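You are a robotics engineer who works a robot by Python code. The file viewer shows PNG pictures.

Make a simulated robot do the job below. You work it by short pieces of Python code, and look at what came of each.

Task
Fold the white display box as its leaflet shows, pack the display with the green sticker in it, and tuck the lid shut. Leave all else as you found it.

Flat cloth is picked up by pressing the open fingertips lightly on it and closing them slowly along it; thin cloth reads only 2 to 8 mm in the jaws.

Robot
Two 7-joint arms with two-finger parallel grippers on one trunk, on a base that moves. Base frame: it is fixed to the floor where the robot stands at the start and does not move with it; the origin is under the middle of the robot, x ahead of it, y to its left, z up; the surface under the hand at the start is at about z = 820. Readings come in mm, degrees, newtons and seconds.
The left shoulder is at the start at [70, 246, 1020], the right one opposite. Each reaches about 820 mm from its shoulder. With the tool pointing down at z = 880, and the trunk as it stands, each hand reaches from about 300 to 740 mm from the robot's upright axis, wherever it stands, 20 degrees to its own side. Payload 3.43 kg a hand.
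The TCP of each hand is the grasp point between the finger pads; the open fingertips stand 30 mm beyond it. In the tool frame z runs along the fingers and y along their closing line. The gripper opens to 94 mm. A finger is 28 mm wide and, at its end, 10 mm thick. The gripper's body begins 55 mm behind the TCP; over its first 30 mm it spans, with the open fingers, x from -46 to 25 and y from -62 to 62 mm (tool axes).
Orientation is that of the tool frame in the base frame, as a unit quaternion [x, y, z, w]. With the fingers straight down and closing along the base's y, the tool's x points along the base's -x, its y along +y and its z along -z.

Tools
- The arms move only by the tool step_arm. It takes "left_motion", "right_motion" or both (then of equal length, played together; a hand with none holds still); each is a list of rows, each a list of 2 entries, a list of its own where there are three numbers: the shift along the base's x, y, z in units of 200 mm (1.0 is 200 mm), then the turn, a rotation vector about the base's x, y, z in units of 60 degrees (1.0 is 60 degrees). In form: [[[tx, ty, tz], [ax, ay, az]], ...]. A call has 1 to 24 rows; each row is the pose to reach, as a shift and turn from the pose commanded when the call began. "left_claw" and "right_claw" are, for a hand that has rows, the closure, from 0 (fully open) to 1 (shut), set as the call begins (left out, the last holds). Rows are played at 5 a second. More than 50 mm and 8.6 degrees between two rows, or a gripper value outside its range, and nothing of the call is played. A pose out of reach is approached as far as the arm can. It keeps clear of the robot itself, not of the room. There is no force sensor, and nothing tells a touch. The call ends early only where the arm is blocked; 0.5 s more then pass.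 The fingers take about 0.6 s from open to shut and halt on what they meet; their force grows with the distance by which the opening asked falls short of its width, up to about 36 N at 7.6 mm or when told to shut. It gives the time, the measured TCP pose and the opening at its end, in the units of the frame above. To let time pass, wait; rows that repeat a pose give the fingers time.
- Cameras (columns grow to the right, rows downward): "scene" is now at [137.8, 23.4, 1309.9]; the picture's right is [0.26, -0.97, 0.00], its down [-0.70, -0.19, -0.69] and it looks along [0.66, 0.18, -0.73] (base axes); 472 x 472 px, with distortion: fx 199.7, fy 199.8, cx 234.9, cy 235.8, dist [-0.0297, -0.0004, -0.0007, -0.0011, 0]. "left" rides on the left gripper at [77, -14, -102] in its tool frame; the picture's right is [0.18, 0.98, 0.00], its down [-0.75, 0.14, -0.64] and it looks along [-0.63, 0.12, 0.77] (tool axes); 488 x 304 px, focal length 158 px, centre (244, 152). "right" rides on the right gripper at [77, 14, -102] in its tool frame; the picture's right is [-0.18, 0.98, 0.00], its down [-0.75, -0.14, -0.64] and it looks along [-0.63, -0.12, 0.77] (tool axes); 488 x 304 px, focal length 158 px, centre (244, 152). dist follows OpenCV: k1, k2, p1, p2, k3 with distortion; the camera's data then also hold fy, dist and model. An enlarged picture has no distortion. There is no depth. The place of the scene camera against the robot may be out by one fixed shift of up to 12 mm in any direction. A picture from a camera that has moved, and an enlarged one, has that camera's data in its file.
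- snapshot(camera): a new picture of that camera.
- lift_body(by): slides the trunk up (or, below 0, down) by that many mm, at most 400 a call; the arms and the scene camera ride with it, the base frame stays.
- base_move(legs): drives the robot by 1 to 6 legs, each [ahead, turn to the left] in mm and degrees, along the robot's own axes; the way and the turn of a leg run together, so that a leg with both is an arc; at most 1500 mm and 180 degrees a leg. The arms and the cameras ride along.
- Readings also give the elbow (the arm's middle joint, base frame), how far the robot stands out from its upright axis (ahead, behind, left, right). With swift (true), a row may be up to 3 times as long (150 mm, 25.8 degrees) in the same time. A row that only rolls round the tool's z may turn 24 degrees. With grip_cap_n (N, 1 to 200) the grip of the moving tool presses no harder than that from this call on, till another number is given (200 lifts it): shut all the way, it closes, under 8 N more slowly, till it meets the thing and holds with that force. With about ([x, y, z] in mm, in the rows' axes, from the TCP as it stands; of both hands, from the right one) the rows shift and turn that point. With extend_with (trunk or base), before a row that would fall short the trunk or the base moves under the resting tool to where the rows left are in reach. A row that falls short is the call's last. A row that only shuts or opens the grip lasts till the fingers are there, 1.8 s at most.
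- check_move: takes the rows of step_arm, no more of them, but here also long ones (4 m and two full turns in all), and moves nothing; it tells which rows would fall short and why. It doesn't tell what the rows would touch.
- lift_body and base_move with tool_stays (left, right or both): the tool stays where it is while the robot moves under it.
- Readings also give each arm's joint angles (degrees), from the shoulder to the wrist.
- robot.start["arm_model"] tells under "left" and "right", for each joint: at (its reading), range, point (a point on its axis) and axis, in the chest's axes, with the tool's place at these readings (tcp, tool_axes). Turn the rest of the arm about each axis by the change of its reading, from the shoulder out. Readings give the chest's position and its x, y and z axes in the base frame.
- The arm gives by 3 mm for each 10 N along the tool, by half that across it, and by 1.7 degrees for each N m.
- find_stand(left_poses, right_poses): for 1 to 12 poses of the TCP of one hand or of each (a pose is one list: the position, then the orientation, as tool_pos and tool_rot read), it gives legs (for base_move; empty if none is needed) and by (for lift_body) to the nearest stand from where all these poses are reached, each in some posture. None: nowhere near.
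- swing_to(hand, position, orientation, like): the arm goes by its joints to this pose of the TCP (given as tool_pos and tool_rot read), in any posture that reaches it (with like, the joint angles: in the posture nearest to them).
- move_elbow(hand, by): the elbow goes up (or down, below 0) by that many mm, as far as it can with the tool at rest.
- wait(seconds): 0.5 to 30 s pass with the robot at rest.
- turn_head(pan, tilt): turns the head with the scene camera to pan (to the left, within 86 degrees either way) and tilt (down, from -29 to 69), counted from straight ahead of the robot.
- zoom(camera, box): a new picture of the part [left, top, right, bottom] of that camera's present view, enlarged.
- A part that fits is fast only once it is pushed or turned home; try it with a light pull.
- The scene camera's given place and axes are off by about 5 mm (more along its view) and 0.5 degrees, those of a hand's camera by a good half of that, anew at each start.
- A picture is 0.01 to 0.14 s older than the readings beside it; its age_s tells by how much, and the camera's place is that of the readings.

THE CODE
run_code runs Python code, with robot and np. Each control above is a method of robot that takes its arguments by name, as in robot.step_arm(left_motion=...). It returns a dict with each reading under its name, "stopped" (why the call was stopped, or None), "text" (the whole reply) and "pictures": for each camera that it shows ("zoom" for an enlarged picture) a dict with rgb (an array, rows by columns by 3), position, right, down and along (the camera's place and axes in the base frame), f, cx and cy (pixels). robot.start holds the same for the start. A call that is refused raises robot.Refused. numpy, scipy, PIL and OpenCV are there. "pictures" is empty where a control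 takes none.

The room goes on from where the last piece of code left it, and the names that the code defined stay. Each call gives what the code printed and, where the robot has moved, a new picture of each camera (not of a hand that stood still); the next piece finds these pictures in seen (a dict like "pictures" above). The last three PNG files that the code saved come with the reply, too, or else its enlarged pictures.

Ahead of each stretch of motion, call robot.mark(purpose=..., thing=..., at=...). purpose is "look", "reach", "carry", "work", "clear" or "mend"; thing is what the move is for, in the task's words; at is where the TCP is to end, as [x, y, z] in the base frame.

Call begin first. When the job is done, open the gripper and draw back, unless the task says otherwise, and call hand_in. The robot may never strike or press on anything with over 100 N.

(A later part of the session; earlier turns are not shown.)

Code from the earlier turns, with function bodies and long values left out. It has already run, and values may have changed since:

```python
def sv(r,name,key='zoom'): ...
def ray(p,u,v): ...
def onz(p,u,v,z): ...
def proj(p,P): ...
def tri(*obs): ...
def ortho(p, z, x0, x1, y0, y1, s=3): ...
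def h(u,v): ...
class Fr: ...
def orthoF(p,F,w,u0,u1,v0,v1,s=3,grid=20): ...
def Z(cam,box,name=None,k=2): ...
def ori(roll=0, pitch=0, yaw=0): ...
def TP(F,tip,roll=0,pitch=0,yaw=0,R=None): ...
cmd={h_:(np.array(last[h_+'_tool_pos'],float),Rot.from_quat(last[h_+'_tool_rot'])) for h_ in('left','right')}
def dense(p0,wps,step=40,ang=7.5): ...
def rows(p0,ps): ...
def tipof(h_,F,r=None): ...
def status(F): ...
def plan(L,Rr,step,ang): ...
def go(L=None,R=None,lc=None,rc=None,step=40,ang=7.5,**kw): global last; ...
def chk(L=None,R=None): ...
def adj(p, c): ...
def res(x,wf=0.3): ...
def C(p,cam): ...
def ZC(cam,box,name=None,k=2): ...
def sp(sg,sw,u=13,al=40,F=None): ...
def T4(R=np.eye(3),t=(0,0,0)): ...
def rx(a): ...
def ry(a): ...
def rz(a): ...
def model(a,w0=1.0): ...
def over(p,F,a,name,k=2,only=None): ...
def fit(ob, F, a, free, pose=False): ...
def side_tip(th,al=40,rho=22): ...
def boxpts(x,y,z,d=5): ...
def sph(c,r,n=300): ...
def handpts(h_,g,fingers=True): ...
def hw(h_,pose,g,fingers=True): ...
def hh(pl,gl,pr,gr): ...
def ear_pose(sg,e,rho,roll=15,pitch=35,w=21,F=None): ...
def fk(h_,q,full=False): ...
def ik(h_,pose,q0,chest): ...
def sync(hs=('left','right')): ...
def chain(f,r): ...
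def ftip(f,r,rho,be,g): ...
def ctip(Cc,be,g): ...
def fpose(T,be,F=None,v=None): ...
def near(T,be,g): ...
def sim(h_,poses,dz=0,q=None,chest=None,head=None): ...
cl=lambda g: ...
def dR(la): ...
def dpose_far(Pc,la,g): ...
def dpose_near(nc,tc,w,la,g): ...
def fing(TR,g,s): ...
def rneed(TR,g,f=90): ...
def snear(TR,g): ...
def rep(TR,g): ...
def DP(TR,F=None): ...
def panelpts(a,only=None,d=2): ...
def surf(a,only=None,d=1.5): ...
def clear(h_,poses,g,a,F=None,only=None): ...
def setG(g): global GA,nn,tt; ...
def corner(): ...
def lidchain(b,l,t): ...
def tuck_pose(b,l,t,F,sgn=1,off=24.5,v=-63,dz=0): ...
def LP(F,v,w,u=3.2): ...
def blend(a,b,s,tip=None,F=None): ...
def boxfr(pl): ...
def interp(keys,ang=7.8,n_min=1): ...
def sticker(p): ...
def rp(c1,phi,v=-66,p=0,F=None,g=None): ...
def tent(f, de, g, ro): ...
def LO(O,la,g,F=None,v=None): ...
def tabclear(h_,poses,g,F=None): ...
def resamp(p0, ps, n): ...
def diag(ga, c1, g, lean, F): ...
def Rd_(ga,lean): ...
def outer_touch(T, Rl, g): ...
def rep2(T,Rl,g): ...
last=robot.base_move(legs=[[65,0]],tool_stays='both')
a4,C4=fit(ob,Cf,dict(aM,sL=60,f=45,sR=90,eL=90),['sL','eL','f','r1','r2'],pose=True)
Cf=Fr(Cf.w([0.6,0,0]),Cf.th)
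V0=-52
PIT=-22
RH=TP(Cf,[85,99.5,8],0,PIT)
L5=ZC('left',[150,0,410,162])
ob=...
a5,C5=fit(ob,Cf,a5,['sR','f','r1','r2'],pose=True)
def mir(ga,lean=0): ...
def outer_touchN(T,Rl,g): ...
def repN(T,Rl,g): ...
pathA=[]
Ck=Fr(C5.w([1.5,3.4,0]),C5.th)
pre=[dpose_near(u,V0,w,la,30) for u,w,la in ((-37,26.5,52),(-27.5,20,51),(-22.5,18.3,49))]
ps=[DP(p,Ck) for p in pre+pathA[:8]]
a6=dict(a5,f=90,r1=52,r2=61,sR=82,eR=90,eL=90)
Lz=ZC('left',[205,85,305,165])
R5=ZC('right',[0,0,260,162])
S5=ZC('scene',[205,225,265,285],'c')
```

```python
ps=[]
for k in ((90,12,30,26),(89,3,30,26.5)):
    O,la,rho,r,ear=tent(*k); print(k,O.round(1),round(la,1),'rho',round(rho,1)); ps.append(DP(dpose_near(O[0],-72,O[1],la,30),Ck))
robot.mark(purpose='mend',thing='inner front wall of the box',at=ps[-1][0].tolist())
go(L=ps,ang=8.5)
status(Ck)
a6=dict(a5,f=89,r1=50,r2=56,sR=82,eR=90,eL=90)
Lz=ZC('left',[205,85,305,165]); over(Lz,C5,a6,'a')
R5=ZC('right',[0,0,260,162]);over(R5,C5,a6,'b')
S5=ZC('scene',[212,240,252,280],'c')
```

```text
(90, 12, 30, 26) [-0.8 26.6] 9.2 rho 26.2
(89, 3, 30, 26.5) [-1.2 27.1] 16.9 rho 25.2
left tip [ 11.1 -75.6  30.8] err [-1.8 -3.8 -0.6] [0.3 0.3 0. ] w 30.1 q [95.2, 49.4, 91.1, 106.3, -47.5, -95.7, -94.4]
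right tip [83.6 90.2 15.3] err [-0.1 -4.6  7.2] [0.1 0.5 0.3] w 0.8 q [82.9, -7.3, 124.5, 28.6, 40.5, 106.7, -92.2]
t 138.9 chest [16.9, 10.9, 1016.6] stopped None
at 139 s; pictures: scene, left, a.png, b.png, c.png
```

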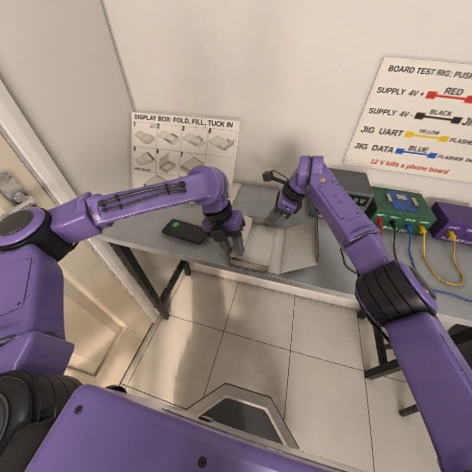

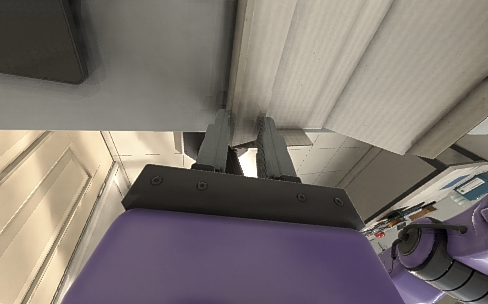

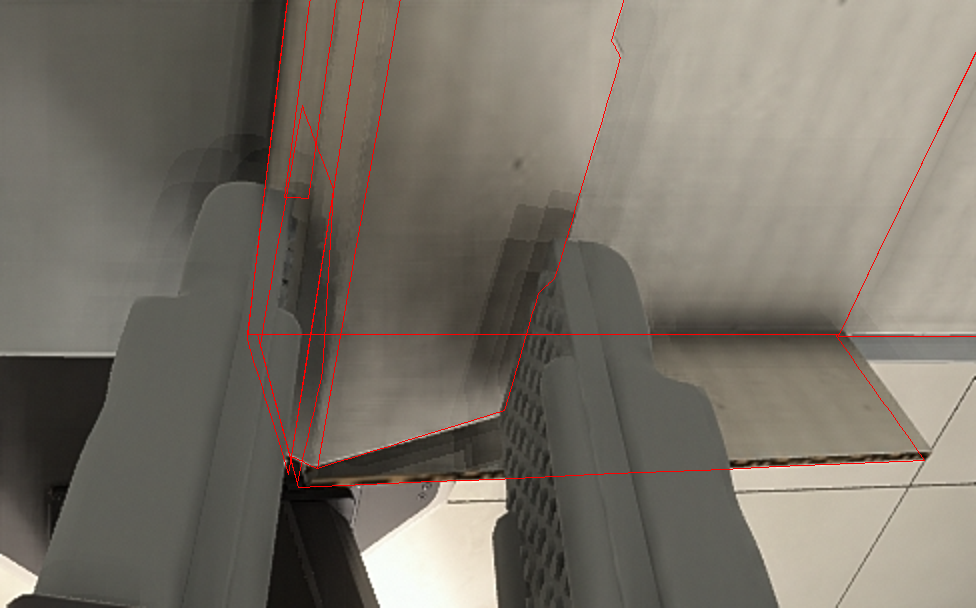

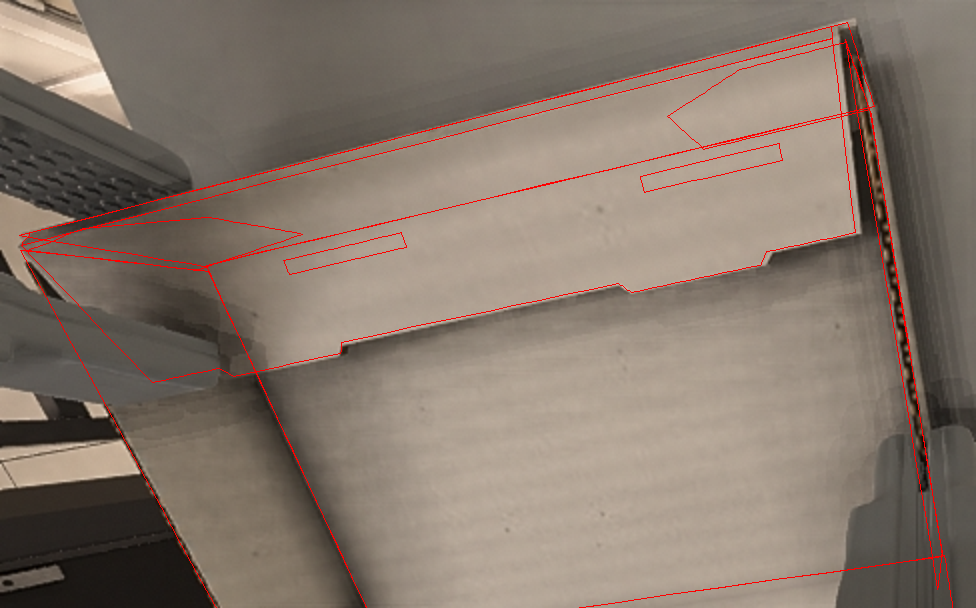

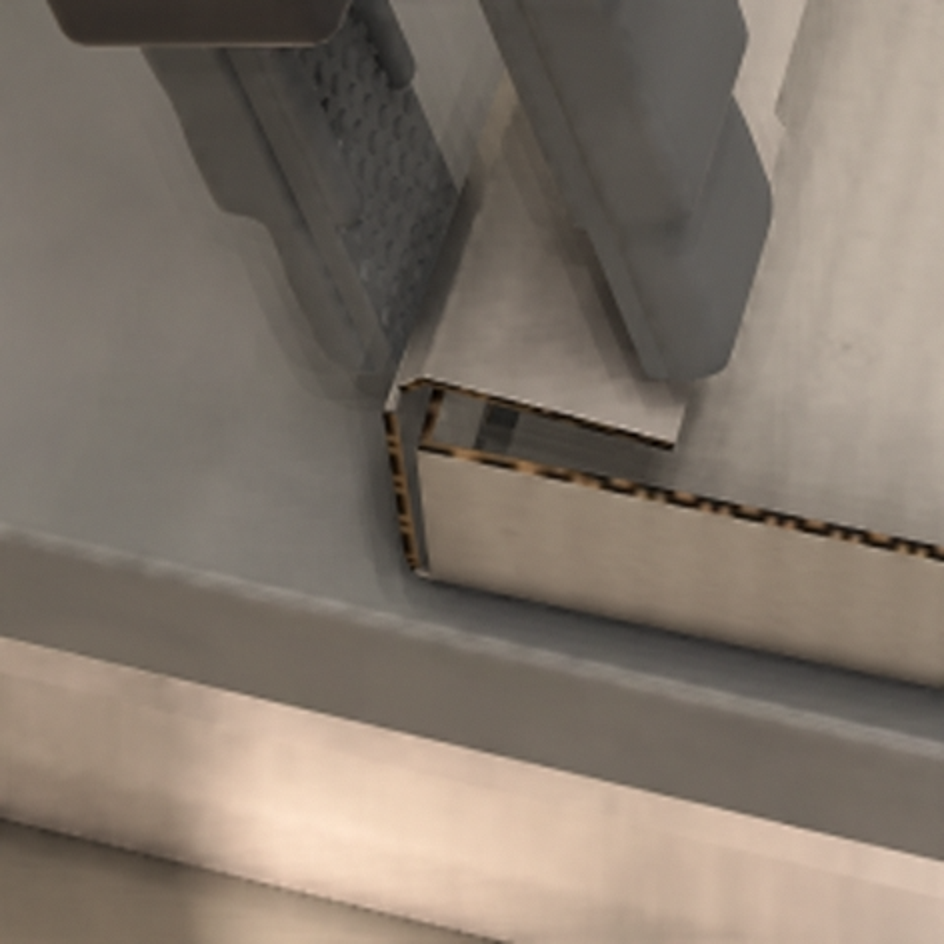

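```python
Ck=Fr(C5.w([2.4,3.2,0]),C5.th)
ps=[]
for k,v in (((92,12,30,26.5),-73),((92,22,30,25.5),-75)):
    O,la,rho,r,ear=tent(*k); ps.append(DP(dpose_near(O[0],v,O[1],la,30),Ck))
ps+=[DP(p,Ck) for p in pathA[8:]]
print([hh(p,30,cmd['right'],1) for p in ps]); chk(L=ps)
go(L=ps,ang=8.55)
status(Ck)
a6=dict(a5,f=90,r1=55,r2=80,sR=83,eR=90,eL=90)
Lz=ZC('left',[205,85,305,165]); over(Lz,C5,a6,'a')
R5=ZC('right',[0,0,260,162]);over(R5,C5,a6,'b')
S5=ZC('scene',[212,240,252,280],'c')
```

```text
[np.float64(79.0), np.float64(70.0), np.float64(79.0), np.float64(93.0), np.float64(94.0), np.float64(94.0)]
every row is in reach
left tip [ 12.  -91.4  20.3] err [-1.4 -2.6  0.3] [-0.1  0.1 -0.3] w 30.2 q [105.9, 39.6, 78.7, 106.5, -46.0, -103.6, -52.4]
right tip [83.  90.4 15.3] err [ 0.1 -4.6  7.3] [0.1 0.3 0.5] w 0.8 q [82.8, -7.2, 124.5, 28.6, 40.5, 106.4, -92.2]
t 141.8 chest [16.3, 11.8, 1019.3] stopped None
at 142 s; pictures: scene, left, a.png, b.png, c.png
```

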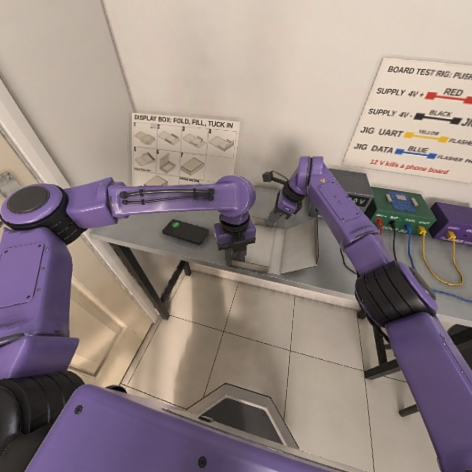

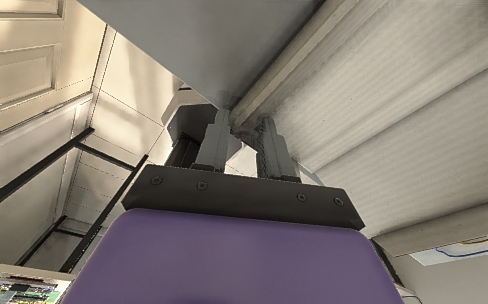

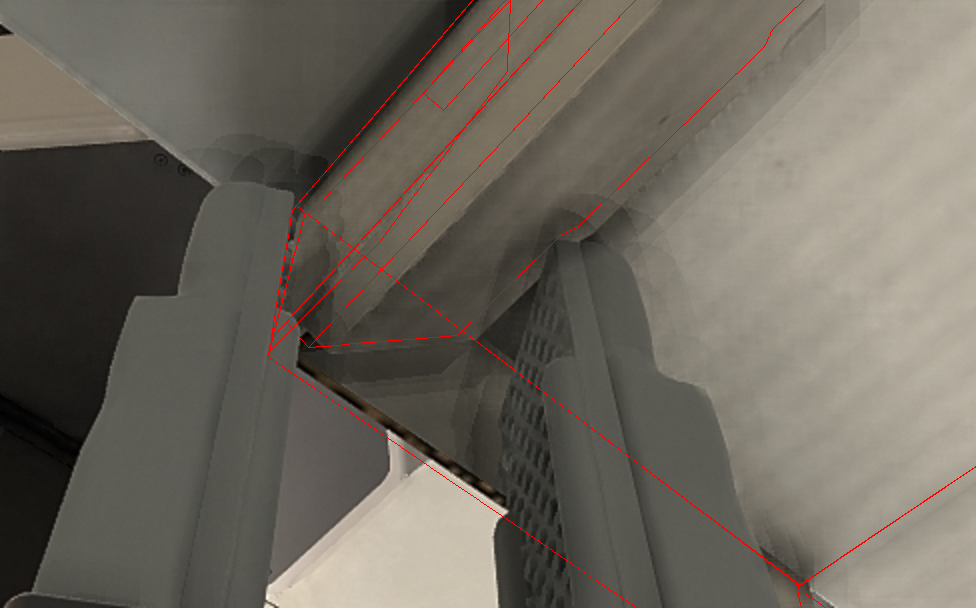

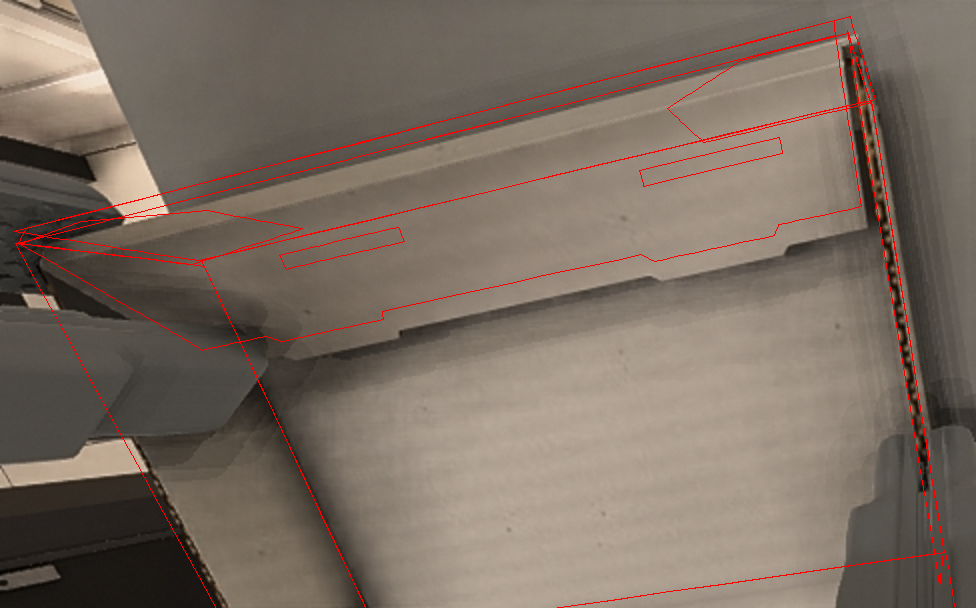

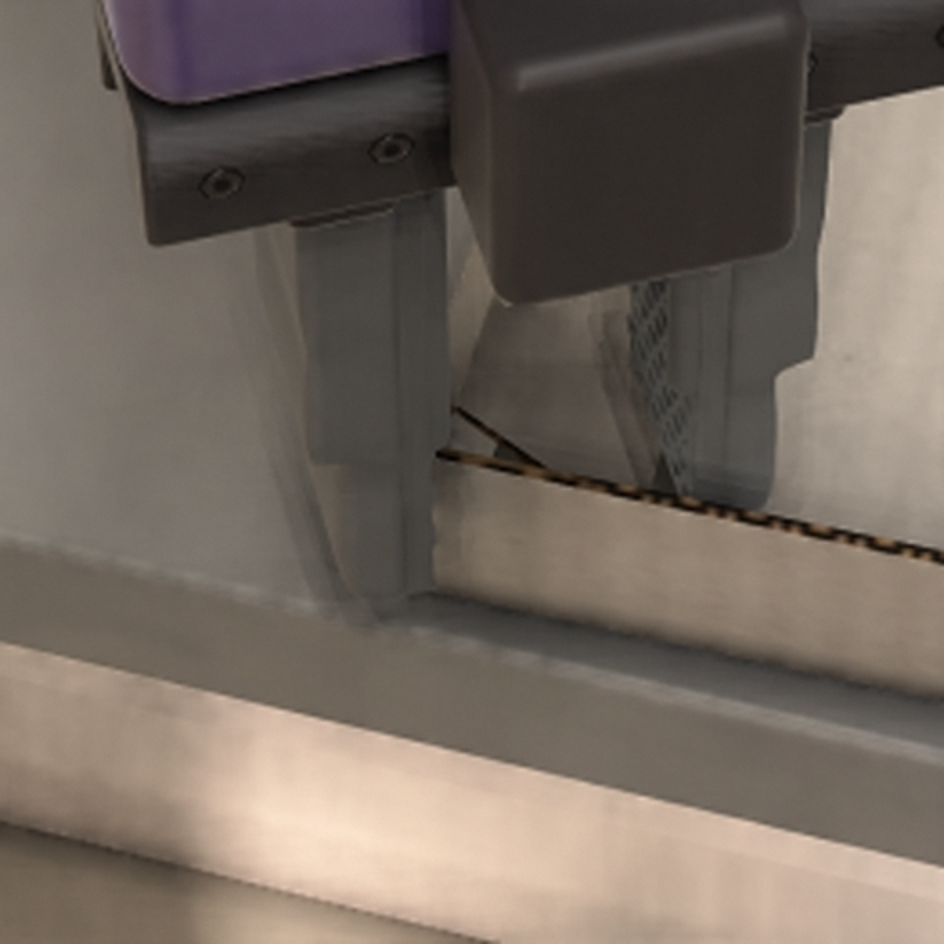

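```python
KN=np.array([-0.75,-94.5,0]); g=38
pathB=[]
for ga,x,w1 in ((35,12.5,18.5),(41,11.5,16.5),(47,10,14),(52,8.5,12.3),(56,7.5,11)):
    Rl=mir(ga); T=KN+[0,0,w1]-(13-x)*Rl[:,0]+g/2*Rl[:,1]; print(ga,end=' '); repN(T,Rl,g); pathB.append((T,Rl))
ps=[DP(p,Ck) for p in pathB]
print([hh(p,g,cmd['right'],1) for p in ps]); chk(L=ps)
go(L=ps,lc=cl(g),ang=8.55)
status(Ck)
a6=dict(a5,f=90,r1=75,r2=82,sR=87,eR=90,eL=90)
Lz=ZC('left',[205,85,305,165]); over(Lz,C5,a6,'a')
R5=ZC('right',[0,0,260,162]);over(R5,C5,a6,'b')
S5=ZC('scene',[205,225,265,285],'c')
```

```text
35 T [15.1 84.  18.5] c1 [23.2 62.5 18.5] c2 [38.1 83.8 18.5] o1 [-7.9 84.3 18.5] r (np.float64(132.0), np.float64(26.0)) s,f (np.float64(83.0), np.float64(89.0))
41 T [14.6 83.2 16.5] c1 [20.4 60.9 16.5] c2 [37.4 80.5 16.5] o1 [-8.3 85.8 16.5] r (np.float64(139.0), np.float64(25.0)) s,f (np.float64(84.0), np.float64(90.0))
47 T [14.4 82.7 14. ] c1 [17.9 59.9 14. ] c2 [36.9 77.6 14. ] o1 [-8.1 87.7 14. ] r (np.float64(147.0), np.float64(25.0)) s,f (np.float64(85.0), np.float64(90.0))
52 T [14.5 82.3 12.3] c1 [15.9 59.3 12.3] c2 [36.4 75.3 12.3] o1 [-7.4 89.3 12.3] r (np.float64(153.0), np.float64(25.0)) s,f (np.float64(86.0), np.float64(90.0))
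56 T [14.4 81.8 11. ] c1 [14.3 58.8 11. ] c2 [35.8 73.3 11. ] o1 [-7.  90.3 11. ] r (np.float64(157.0), np.float64(26.0)) s,f (np.float64(86.0), np.float64(89.0))
[np.float64(89.0), np.float64(89.0), np.float64(91.0), np.float64(92.0), np.float64(93.0)]
every row is in reach
left tip [ 11.3 -84.1  11.3] err [-3.  -2.2  0.3] [-0.2  0.2 -0.1] w 37.8 q [109.1, 37.9, 73.6, 104.7, -45.9, -99.1, -30.0]
right tip [83.2 90.8 15.4] err [ 0.3 -4.2  7.3] [0.1 0.3 0.3] w 0.8 q [82.8, -7.2, 124.5, 28.7, 40.5, 106.4, -91.9]
t 143.3 chest [16.8, 11.0, 1017.9] stopped None
at 143 s; pictures: scene, left, a.png, b.png, c.png
```

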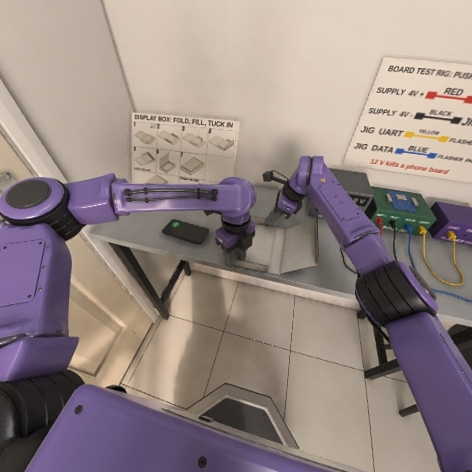

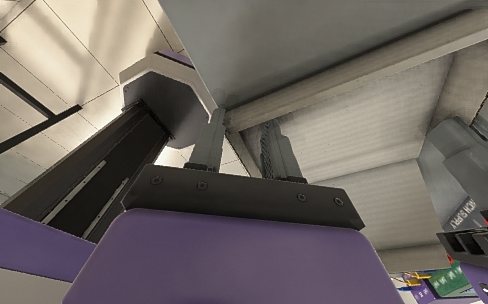

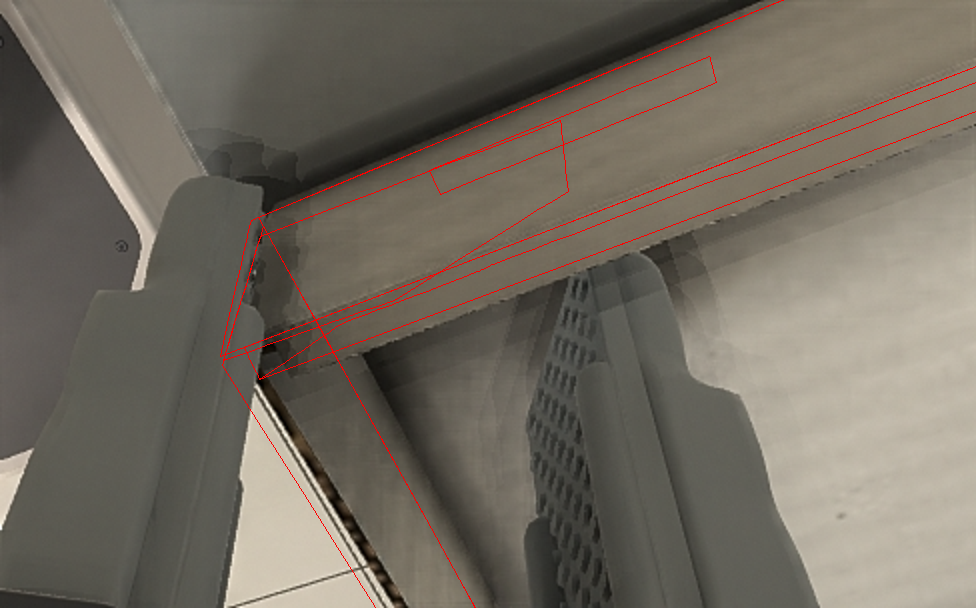

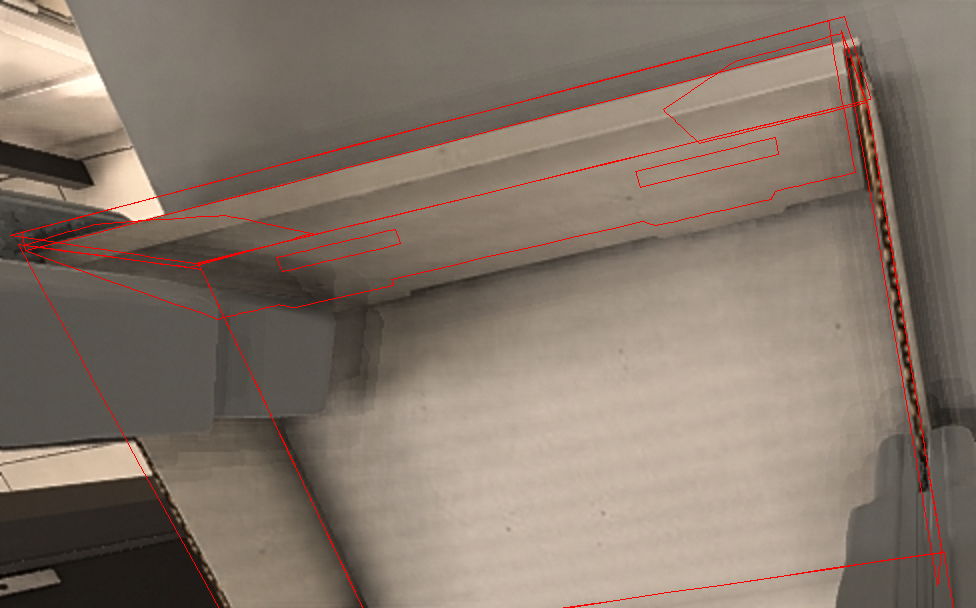

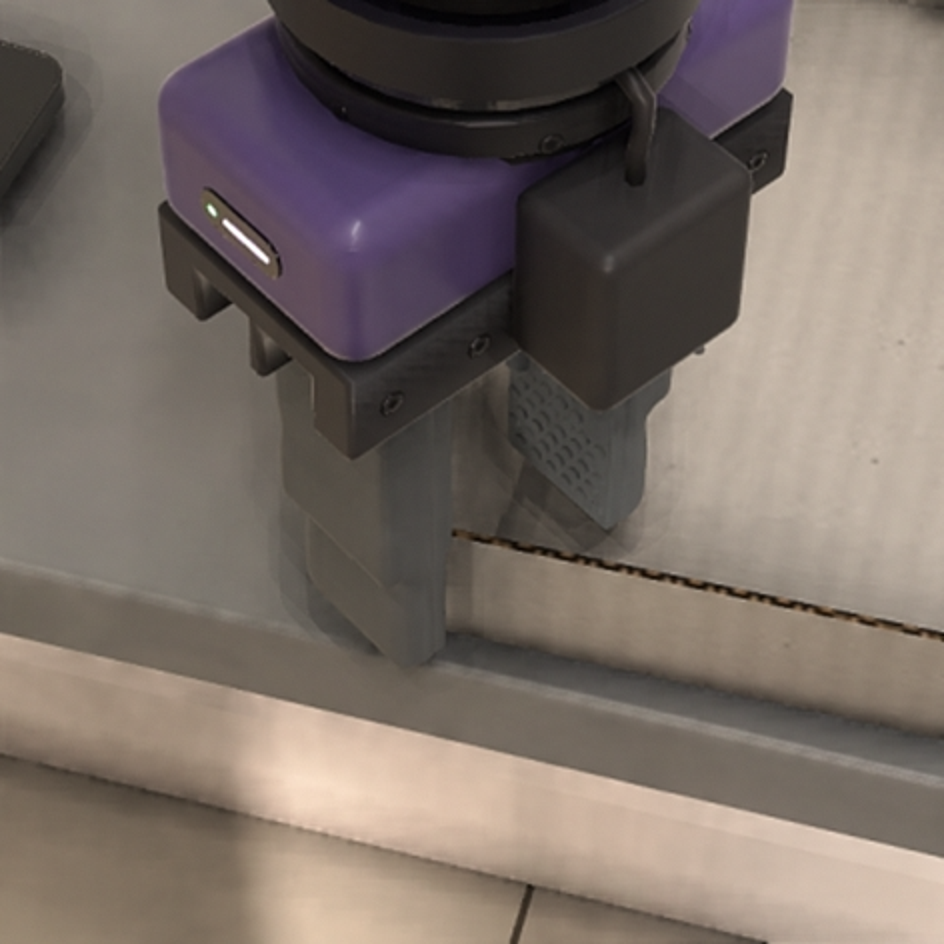

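```python
ps2=[];gs=[]
for ga,c1 in ((48,(14.3,-59,10.6)),(40,(14.4,-59.3,10.2)),(32,(14.4,-59.5,9.8)),(24,(14.5,-59.5,9.3)),(16,(14.5,-59,8.8)),(8,(14.5,-58,8.4)),(0,(14.5,-57,8))):
    Rl=mir(ga);c1=np.array(c1);n_,t_=Rl[:,1],-Rl[:,0];gg=min(n_@(c1-KN),(c1[0]+26*t_[0]+0.75)/n_[0])
    T=c1+13*t_-gg/2*n_; ps2.append(DP((T,Rl),Ck)); gs.append(gg); print(ga,round(gg,1),T.round(1))
go(L=ps2[:3],lc=1,grip_cap_n=10,ang=8.55); status(Ck)
e=np.array(last['left_tool_pos'])-cmd['left'][0]
if abs(last['left_gripper_width']-gs[2])<5 and np.linalg.norm(e)<7:
    go(L=ps2[3:],ang=8.55); status(Ck)
a6=dict(a5,f=90,r1=78,r2=82,sR=88,eR=90,eL=90)
Lz=ZC('left',[205,85,305,165]); over(Lz,C5,a6,'a')
R5=ZC('right',[0,0,260,162],'b')
S5=ZC('scene',[212,240,252,280],'c')
```

```text
48 36.5 [ 11.8 -81.2  10.6]
40 34.2 [  9.6 -80.3  10.2]
32 31.4 [  8.  -78.8   9.8]
24 28.2 [  6.9 -77.1   9.3]
16 23.3 [  6.9 -74.7   8.8]
8 19.1 [  6.9 -72.2   8.4]
0 15.3 [  6.9 -70.    8. ]
left tip [  7.3 -82.3   9.4] err [-0.5 -3.3 -0.4] [-0.2  0.3 -0.4] w 26.3 q [104.6, 39.5, 77.9, 104.8, -47.6, -102.7, -52.5]
right tip [84.2 94.4 15.3] err [ 1.4 -1.1  7.2] [ 0.7  0.5 -0.4] w 0.8 q [82.5, -6.9, 124.7, 29.2, 40.2, 105.6, -91.1]
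t 144.7 chest [15.2, 9.3, 1019.5] stopped None
at 145 s; pictures: scene, right, left, a.png, b.png, c.png
```

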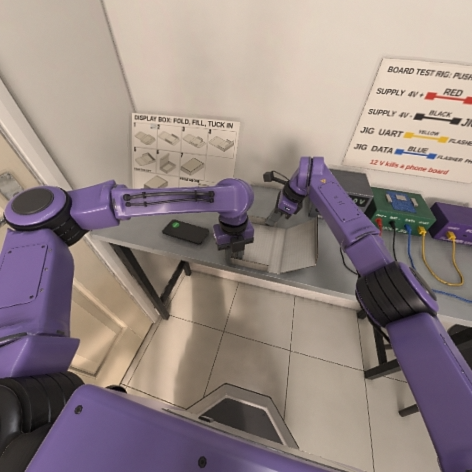

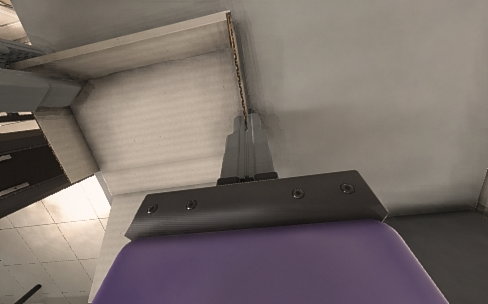

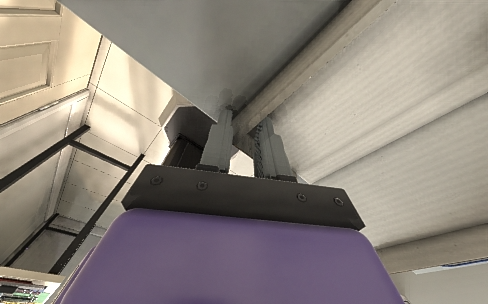

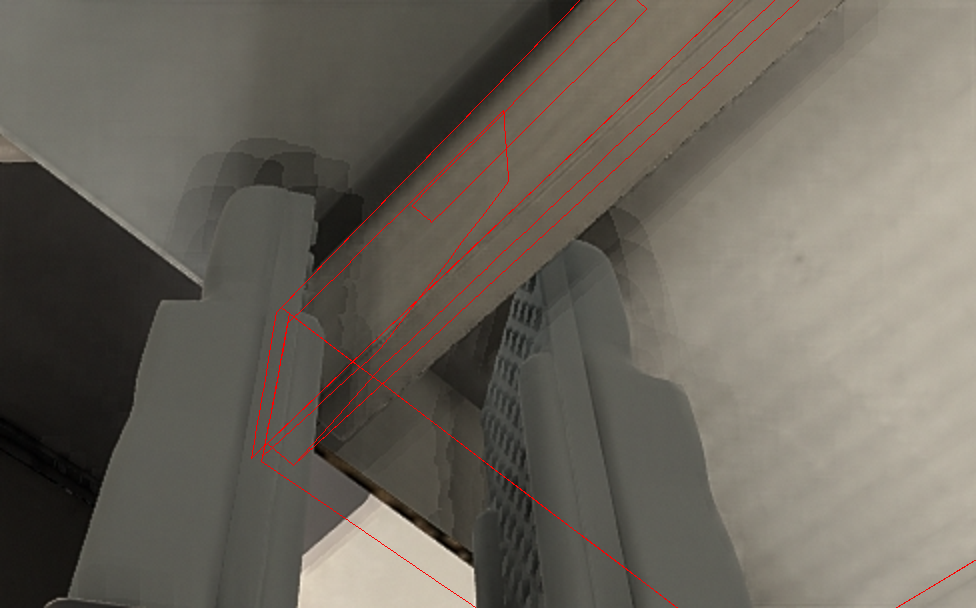

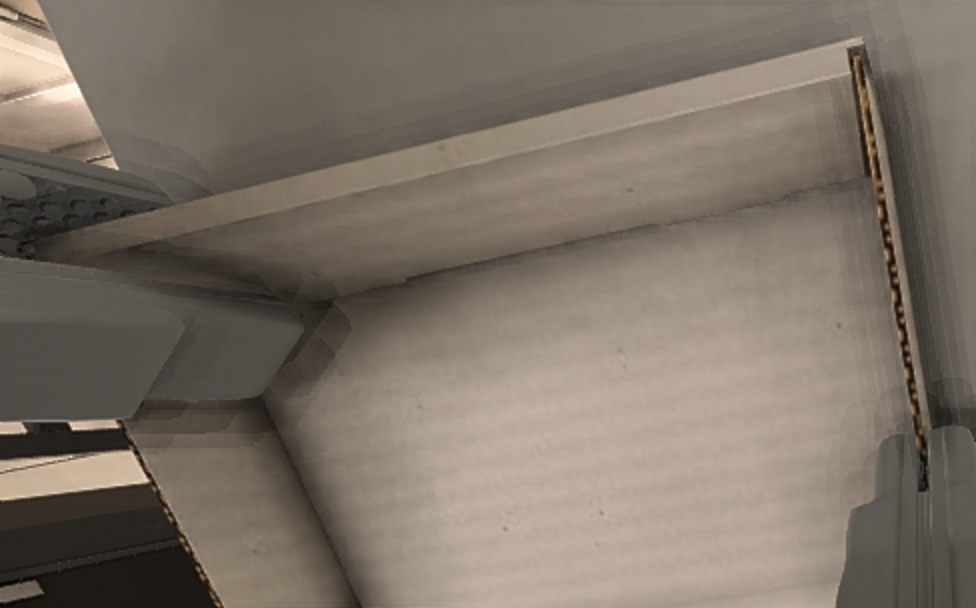

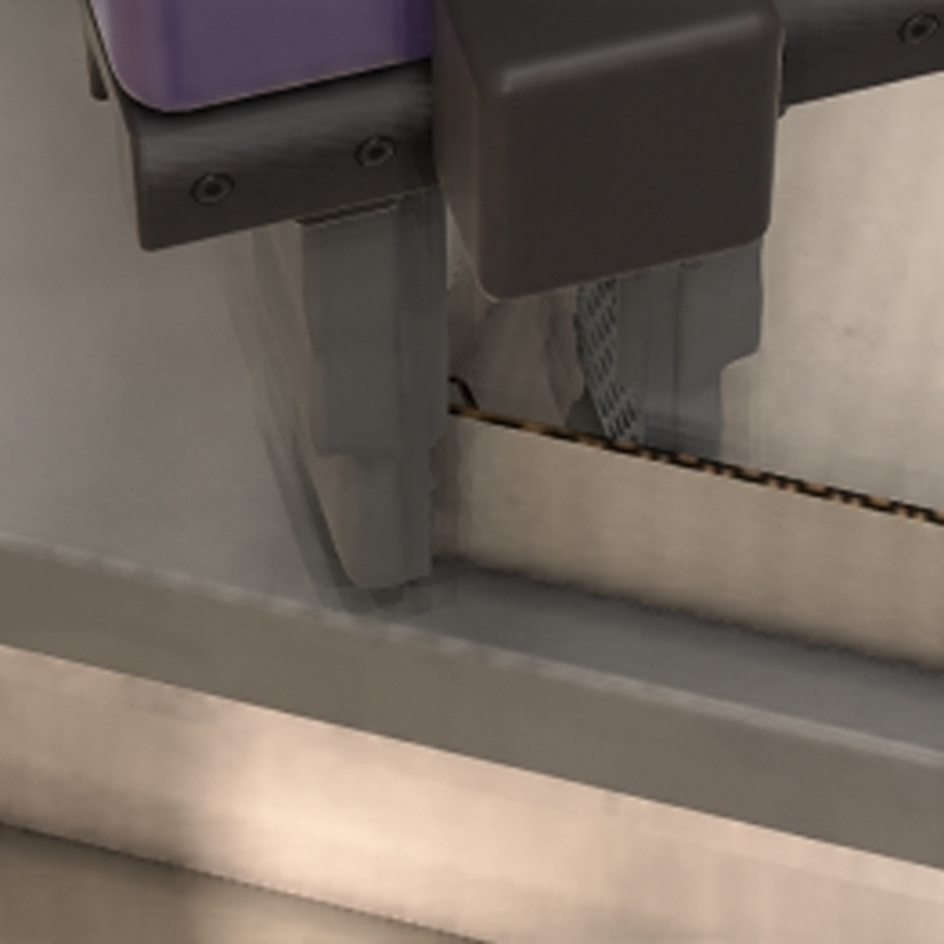

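```python
ps=[DP((np.array(T,float),mir(ga)),Ck) for ga,T in ((24,(6.5,-77.5,9.3)),(16,(6.3,-75.8,8.8)),(8,(6.2,-74,8.4)),(0,(6.2,-72,8)))]
go(L=ps,ang=8.55); status(Ck)
a6=dict(a5,f=90,r1=80,r2=82,sR=88,eR=90,eL=90)
Lz=ZC('left',[205,85,305,165]); over(Lz,C5,a6,'a')
R5=ZC('right',[0,0,260,162],'b')
S5=ZC('scene',[212,240,252,280],'c')
```

```text
left tip [  3.7 -75.1   7.3] err [-2.4 -3.  -0.7] [-0.2  0.1 -0.1] w 7.5 q [99.3, 39.8, 83.3, 103.1, -49.1, -106.7, -83.3]
right tip [84.3 93.9 15.2] err [ 1.4 -1.4  7.1] [0.7 0.3 0.4] w 0.8 q [82.4, -6.9, 124.6, 29.0, 40.4, 105.7, -92.0]
t 146.8 chest [17.2, 10.3, 1021.1] stopped None
at 147 s; pictures: scene, left, a.png, b.png, c.png
```

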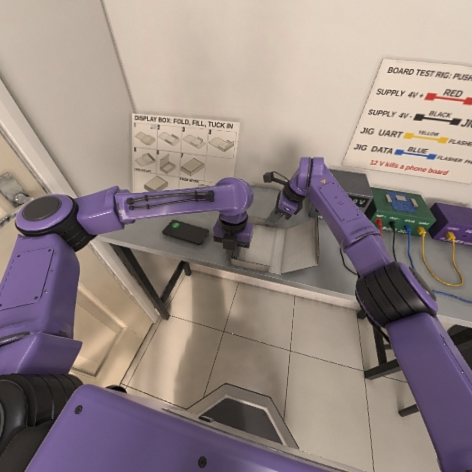

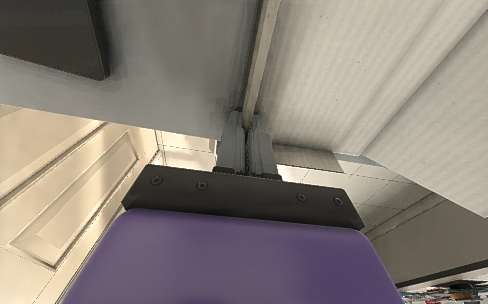

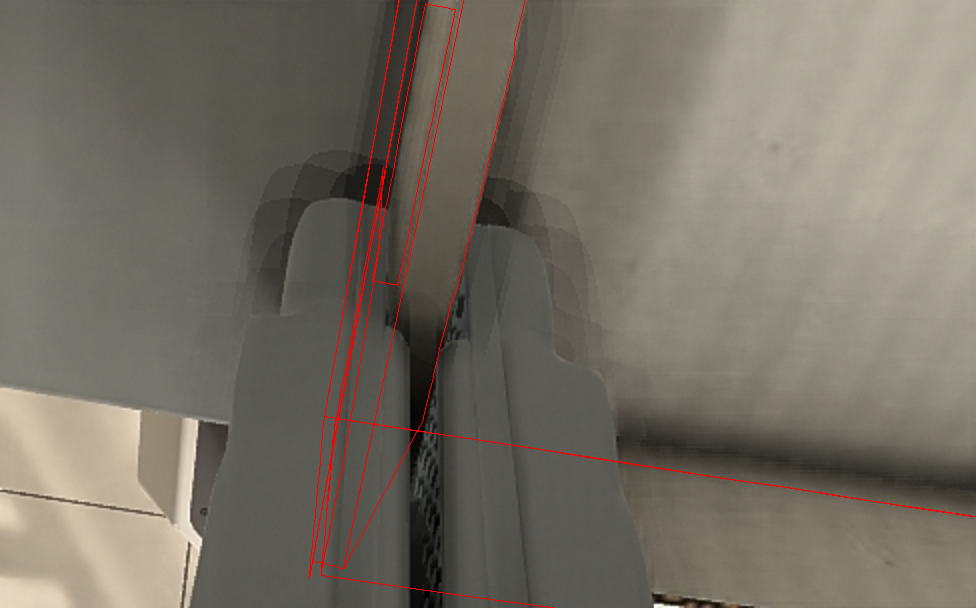

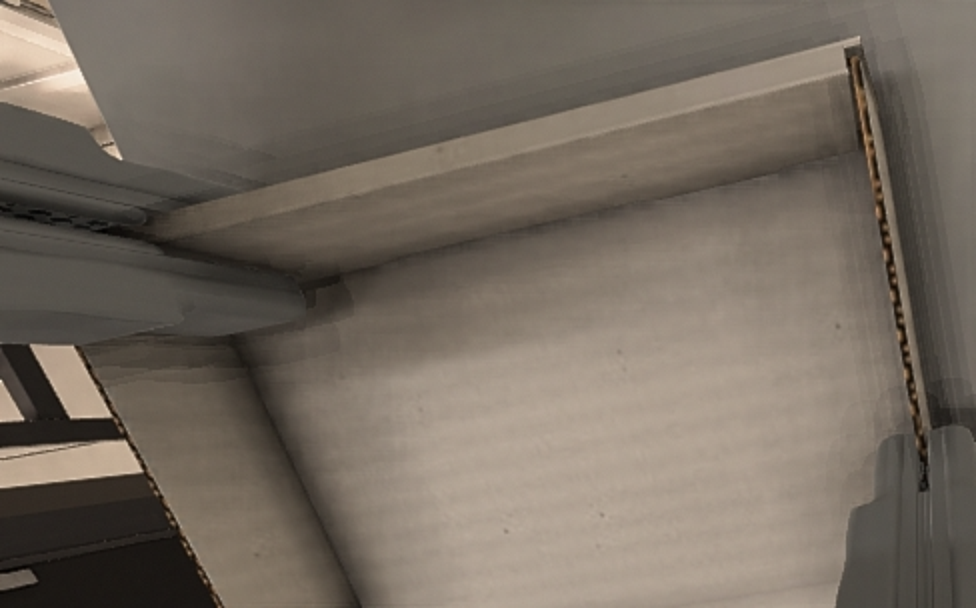

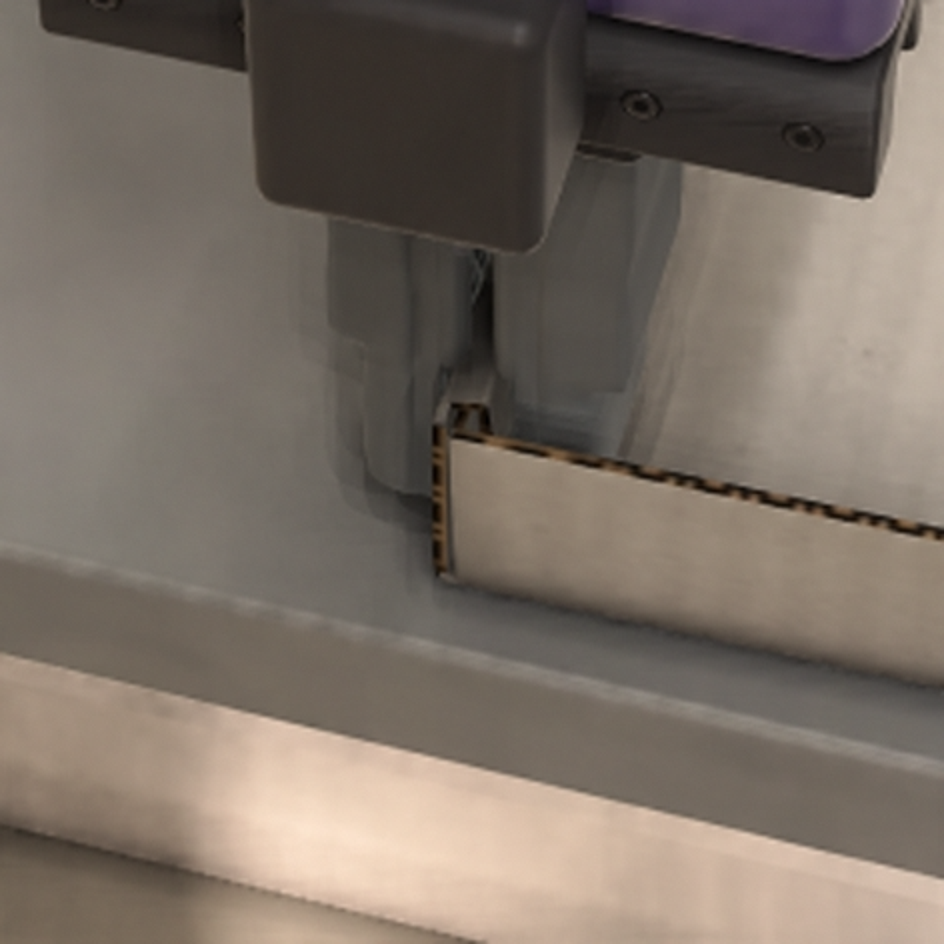

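```python
Ra=ZC('right',[160,5,240,65],'a'); Rb=ZC('right',[65,45,145,95],'b'); La=ZC('left',[235,0,295,90],'c')
```

```text
at 147 s; pictures: a.png, b.png, c.png
```

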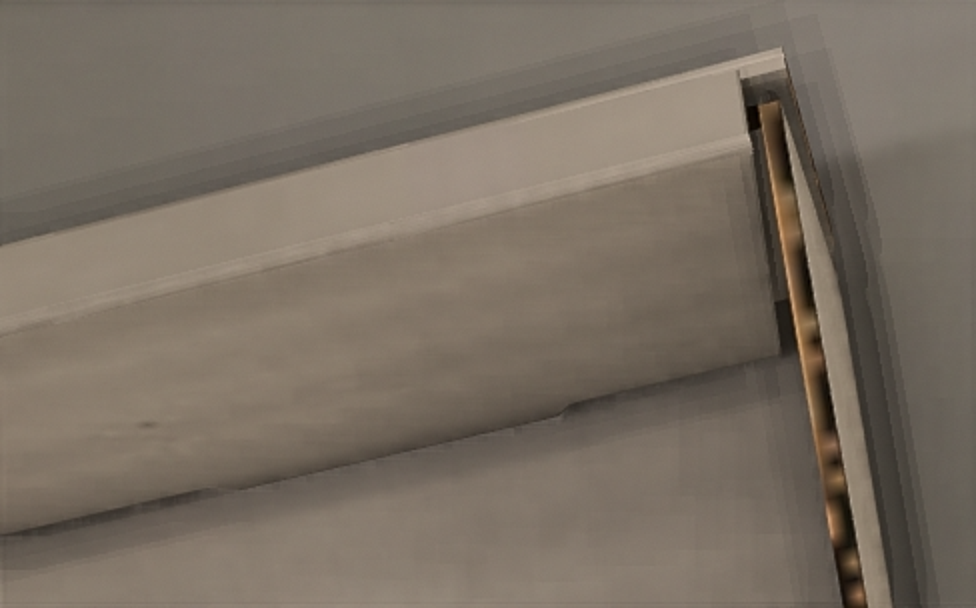

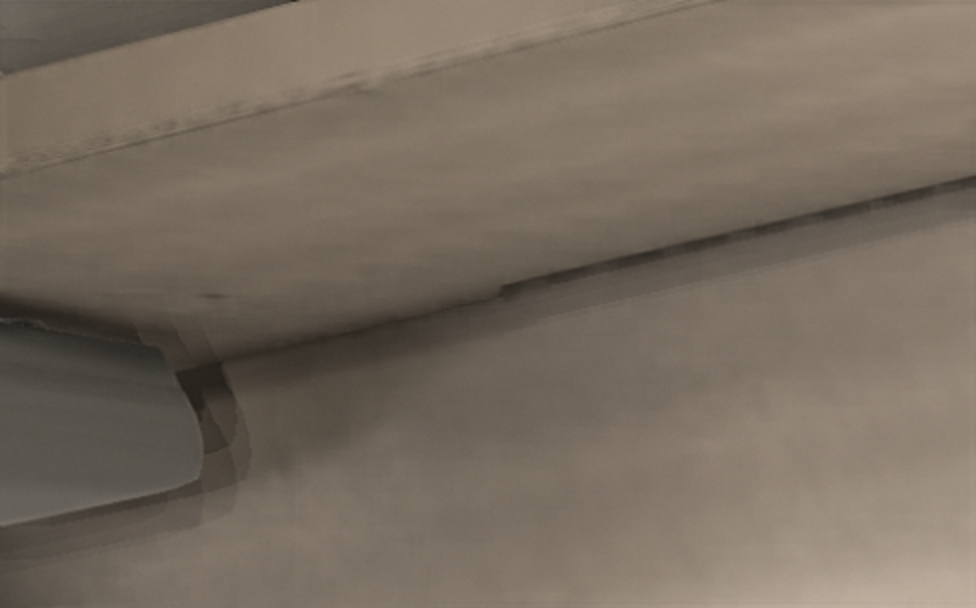

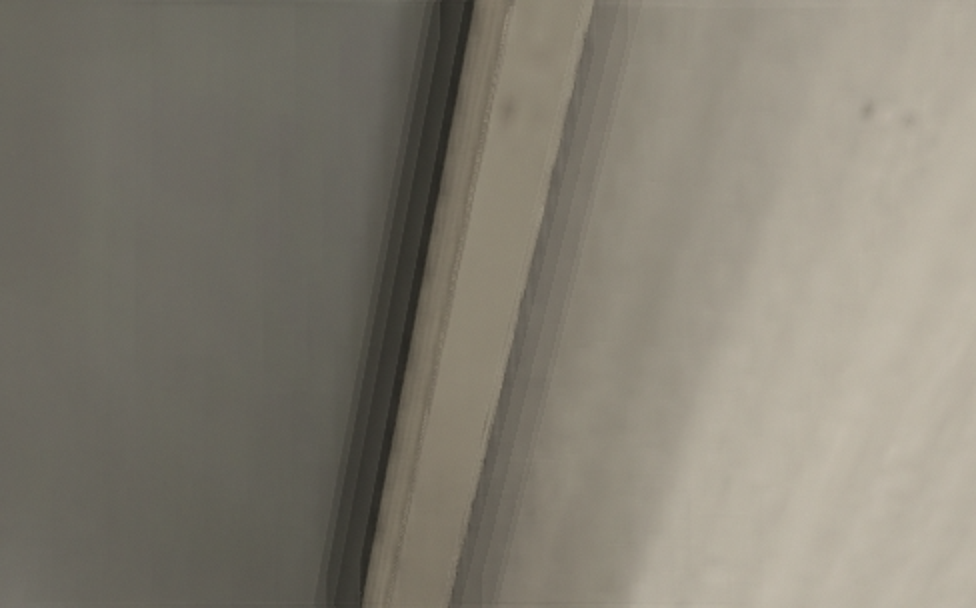

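```python
p=DP((np.array([4.2,-74,8.3]),mir(0)),Ck)
robot.mark(purpose='mend',thing='tabs of the inner front wall',at=p[0].tolist())
go(L=[p,p],lc=1,grip_cap_n=200); status(Ck)
Ra=ZC('right',[160,5,240,65],'a'); Rb=ZC('right',[65,45,145,95],'b'); S5=ZC('scene',[212,240,252,280],'c')
```

```text
left tip [  4.1 -74.2   7.2] err [ 0.  -0.  -1.1] [-0.2  0.1 -0.1] w 7.0 q [99.5, 40.1, 83.2, 103.4, -49.0, -106.7, -83.3]
right tip [83.8 94.3 15.5] err [ 0.9 -0.9  7.4] [0.5 0.4 0.4] w 0.8 q [82.5, -7.0, 124.5, 29.0, 40.3, 105.9, -91.9]
t 147.4 chest [17.7, 10.2, 1021.1] stopped None
at 147 s; pictures: scene, a.png, b.png, c.png
```

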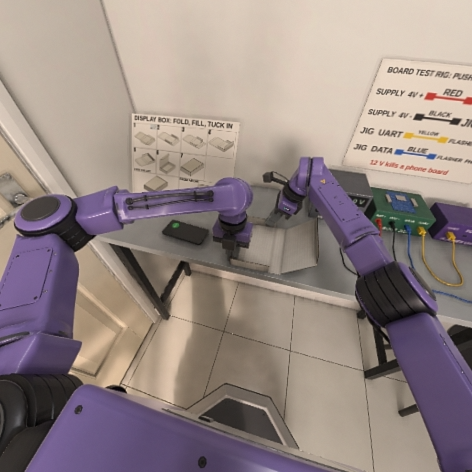

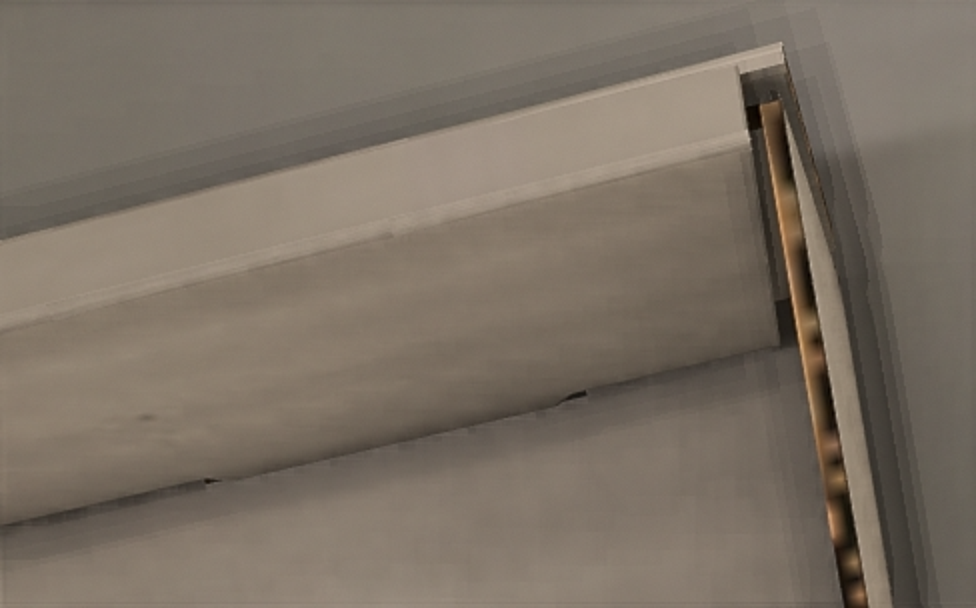

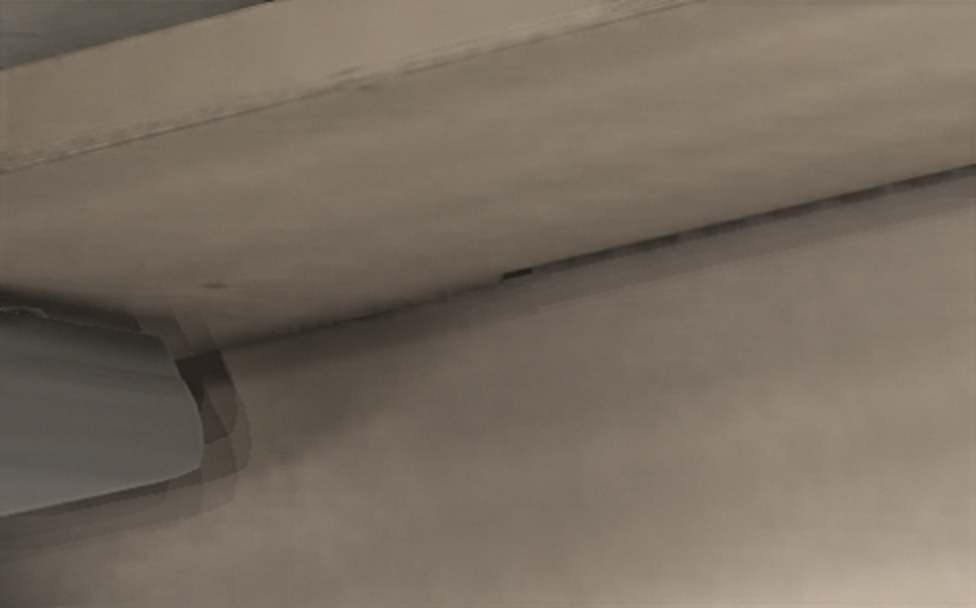

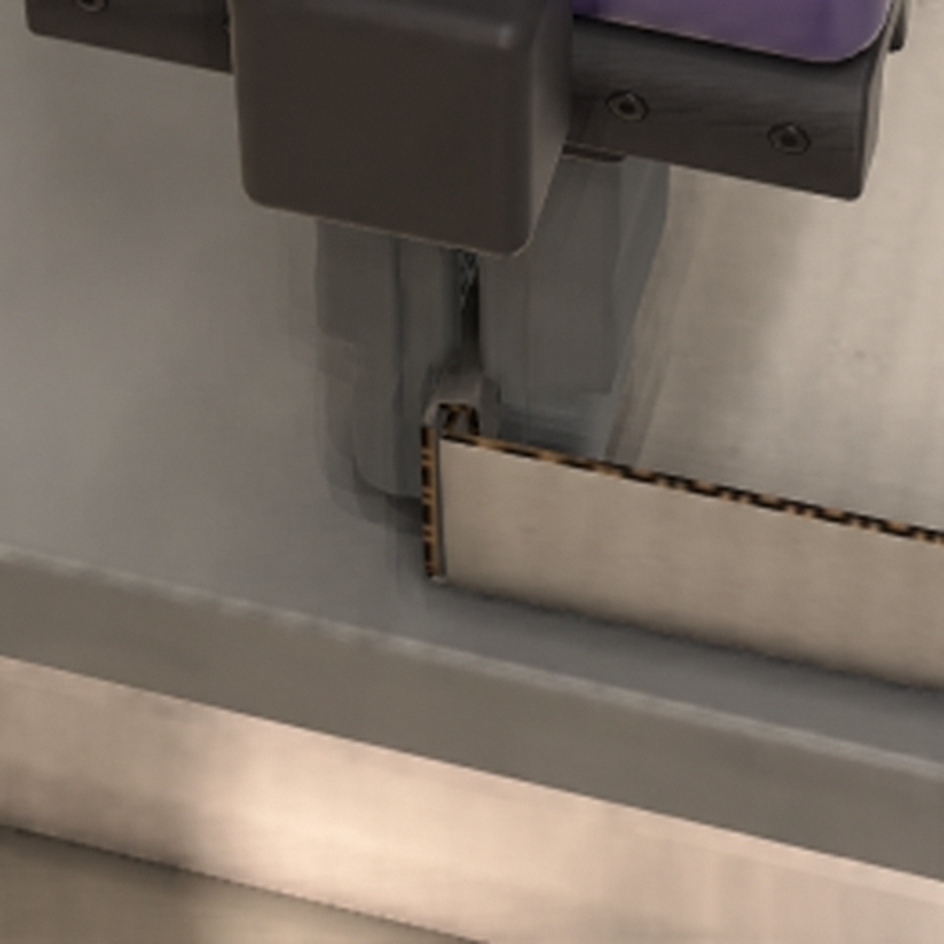

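```python
setG(0)
p=DP((np.array([3.6,-74,8.8]),dR(4)),Ck)
go(L=[p]); status(Ck)
Ra=ZC('right',[160,5,240,65],'a'); Rb=ZC('right',[65,45,145,95],'b'); S5=ZC('scene',[212,240,252,280],'c')
```

```text
left tip [  1.5 -75.4   7.9] err [-1.7 -1.5 -0.8] [ 0.2  0.9 -0.2] w 7.3 q [98.2, 42.7, 84.7, 104.8, -50.1, -103.7, -85.7]
right tip [84.2 94.2 16.1] err [ 1.3 -1.   8. ] [0.4 0.4 0.3] w 0.8 q [82.5, -7.0, 124.6, 28.9, 40.4, 106.0, -91.9]
t 148.1 chest [17.6, 10.1, 1021.1] stopped None
at 148 s; pictures: scene, left, a.png, b.png, c.png
```

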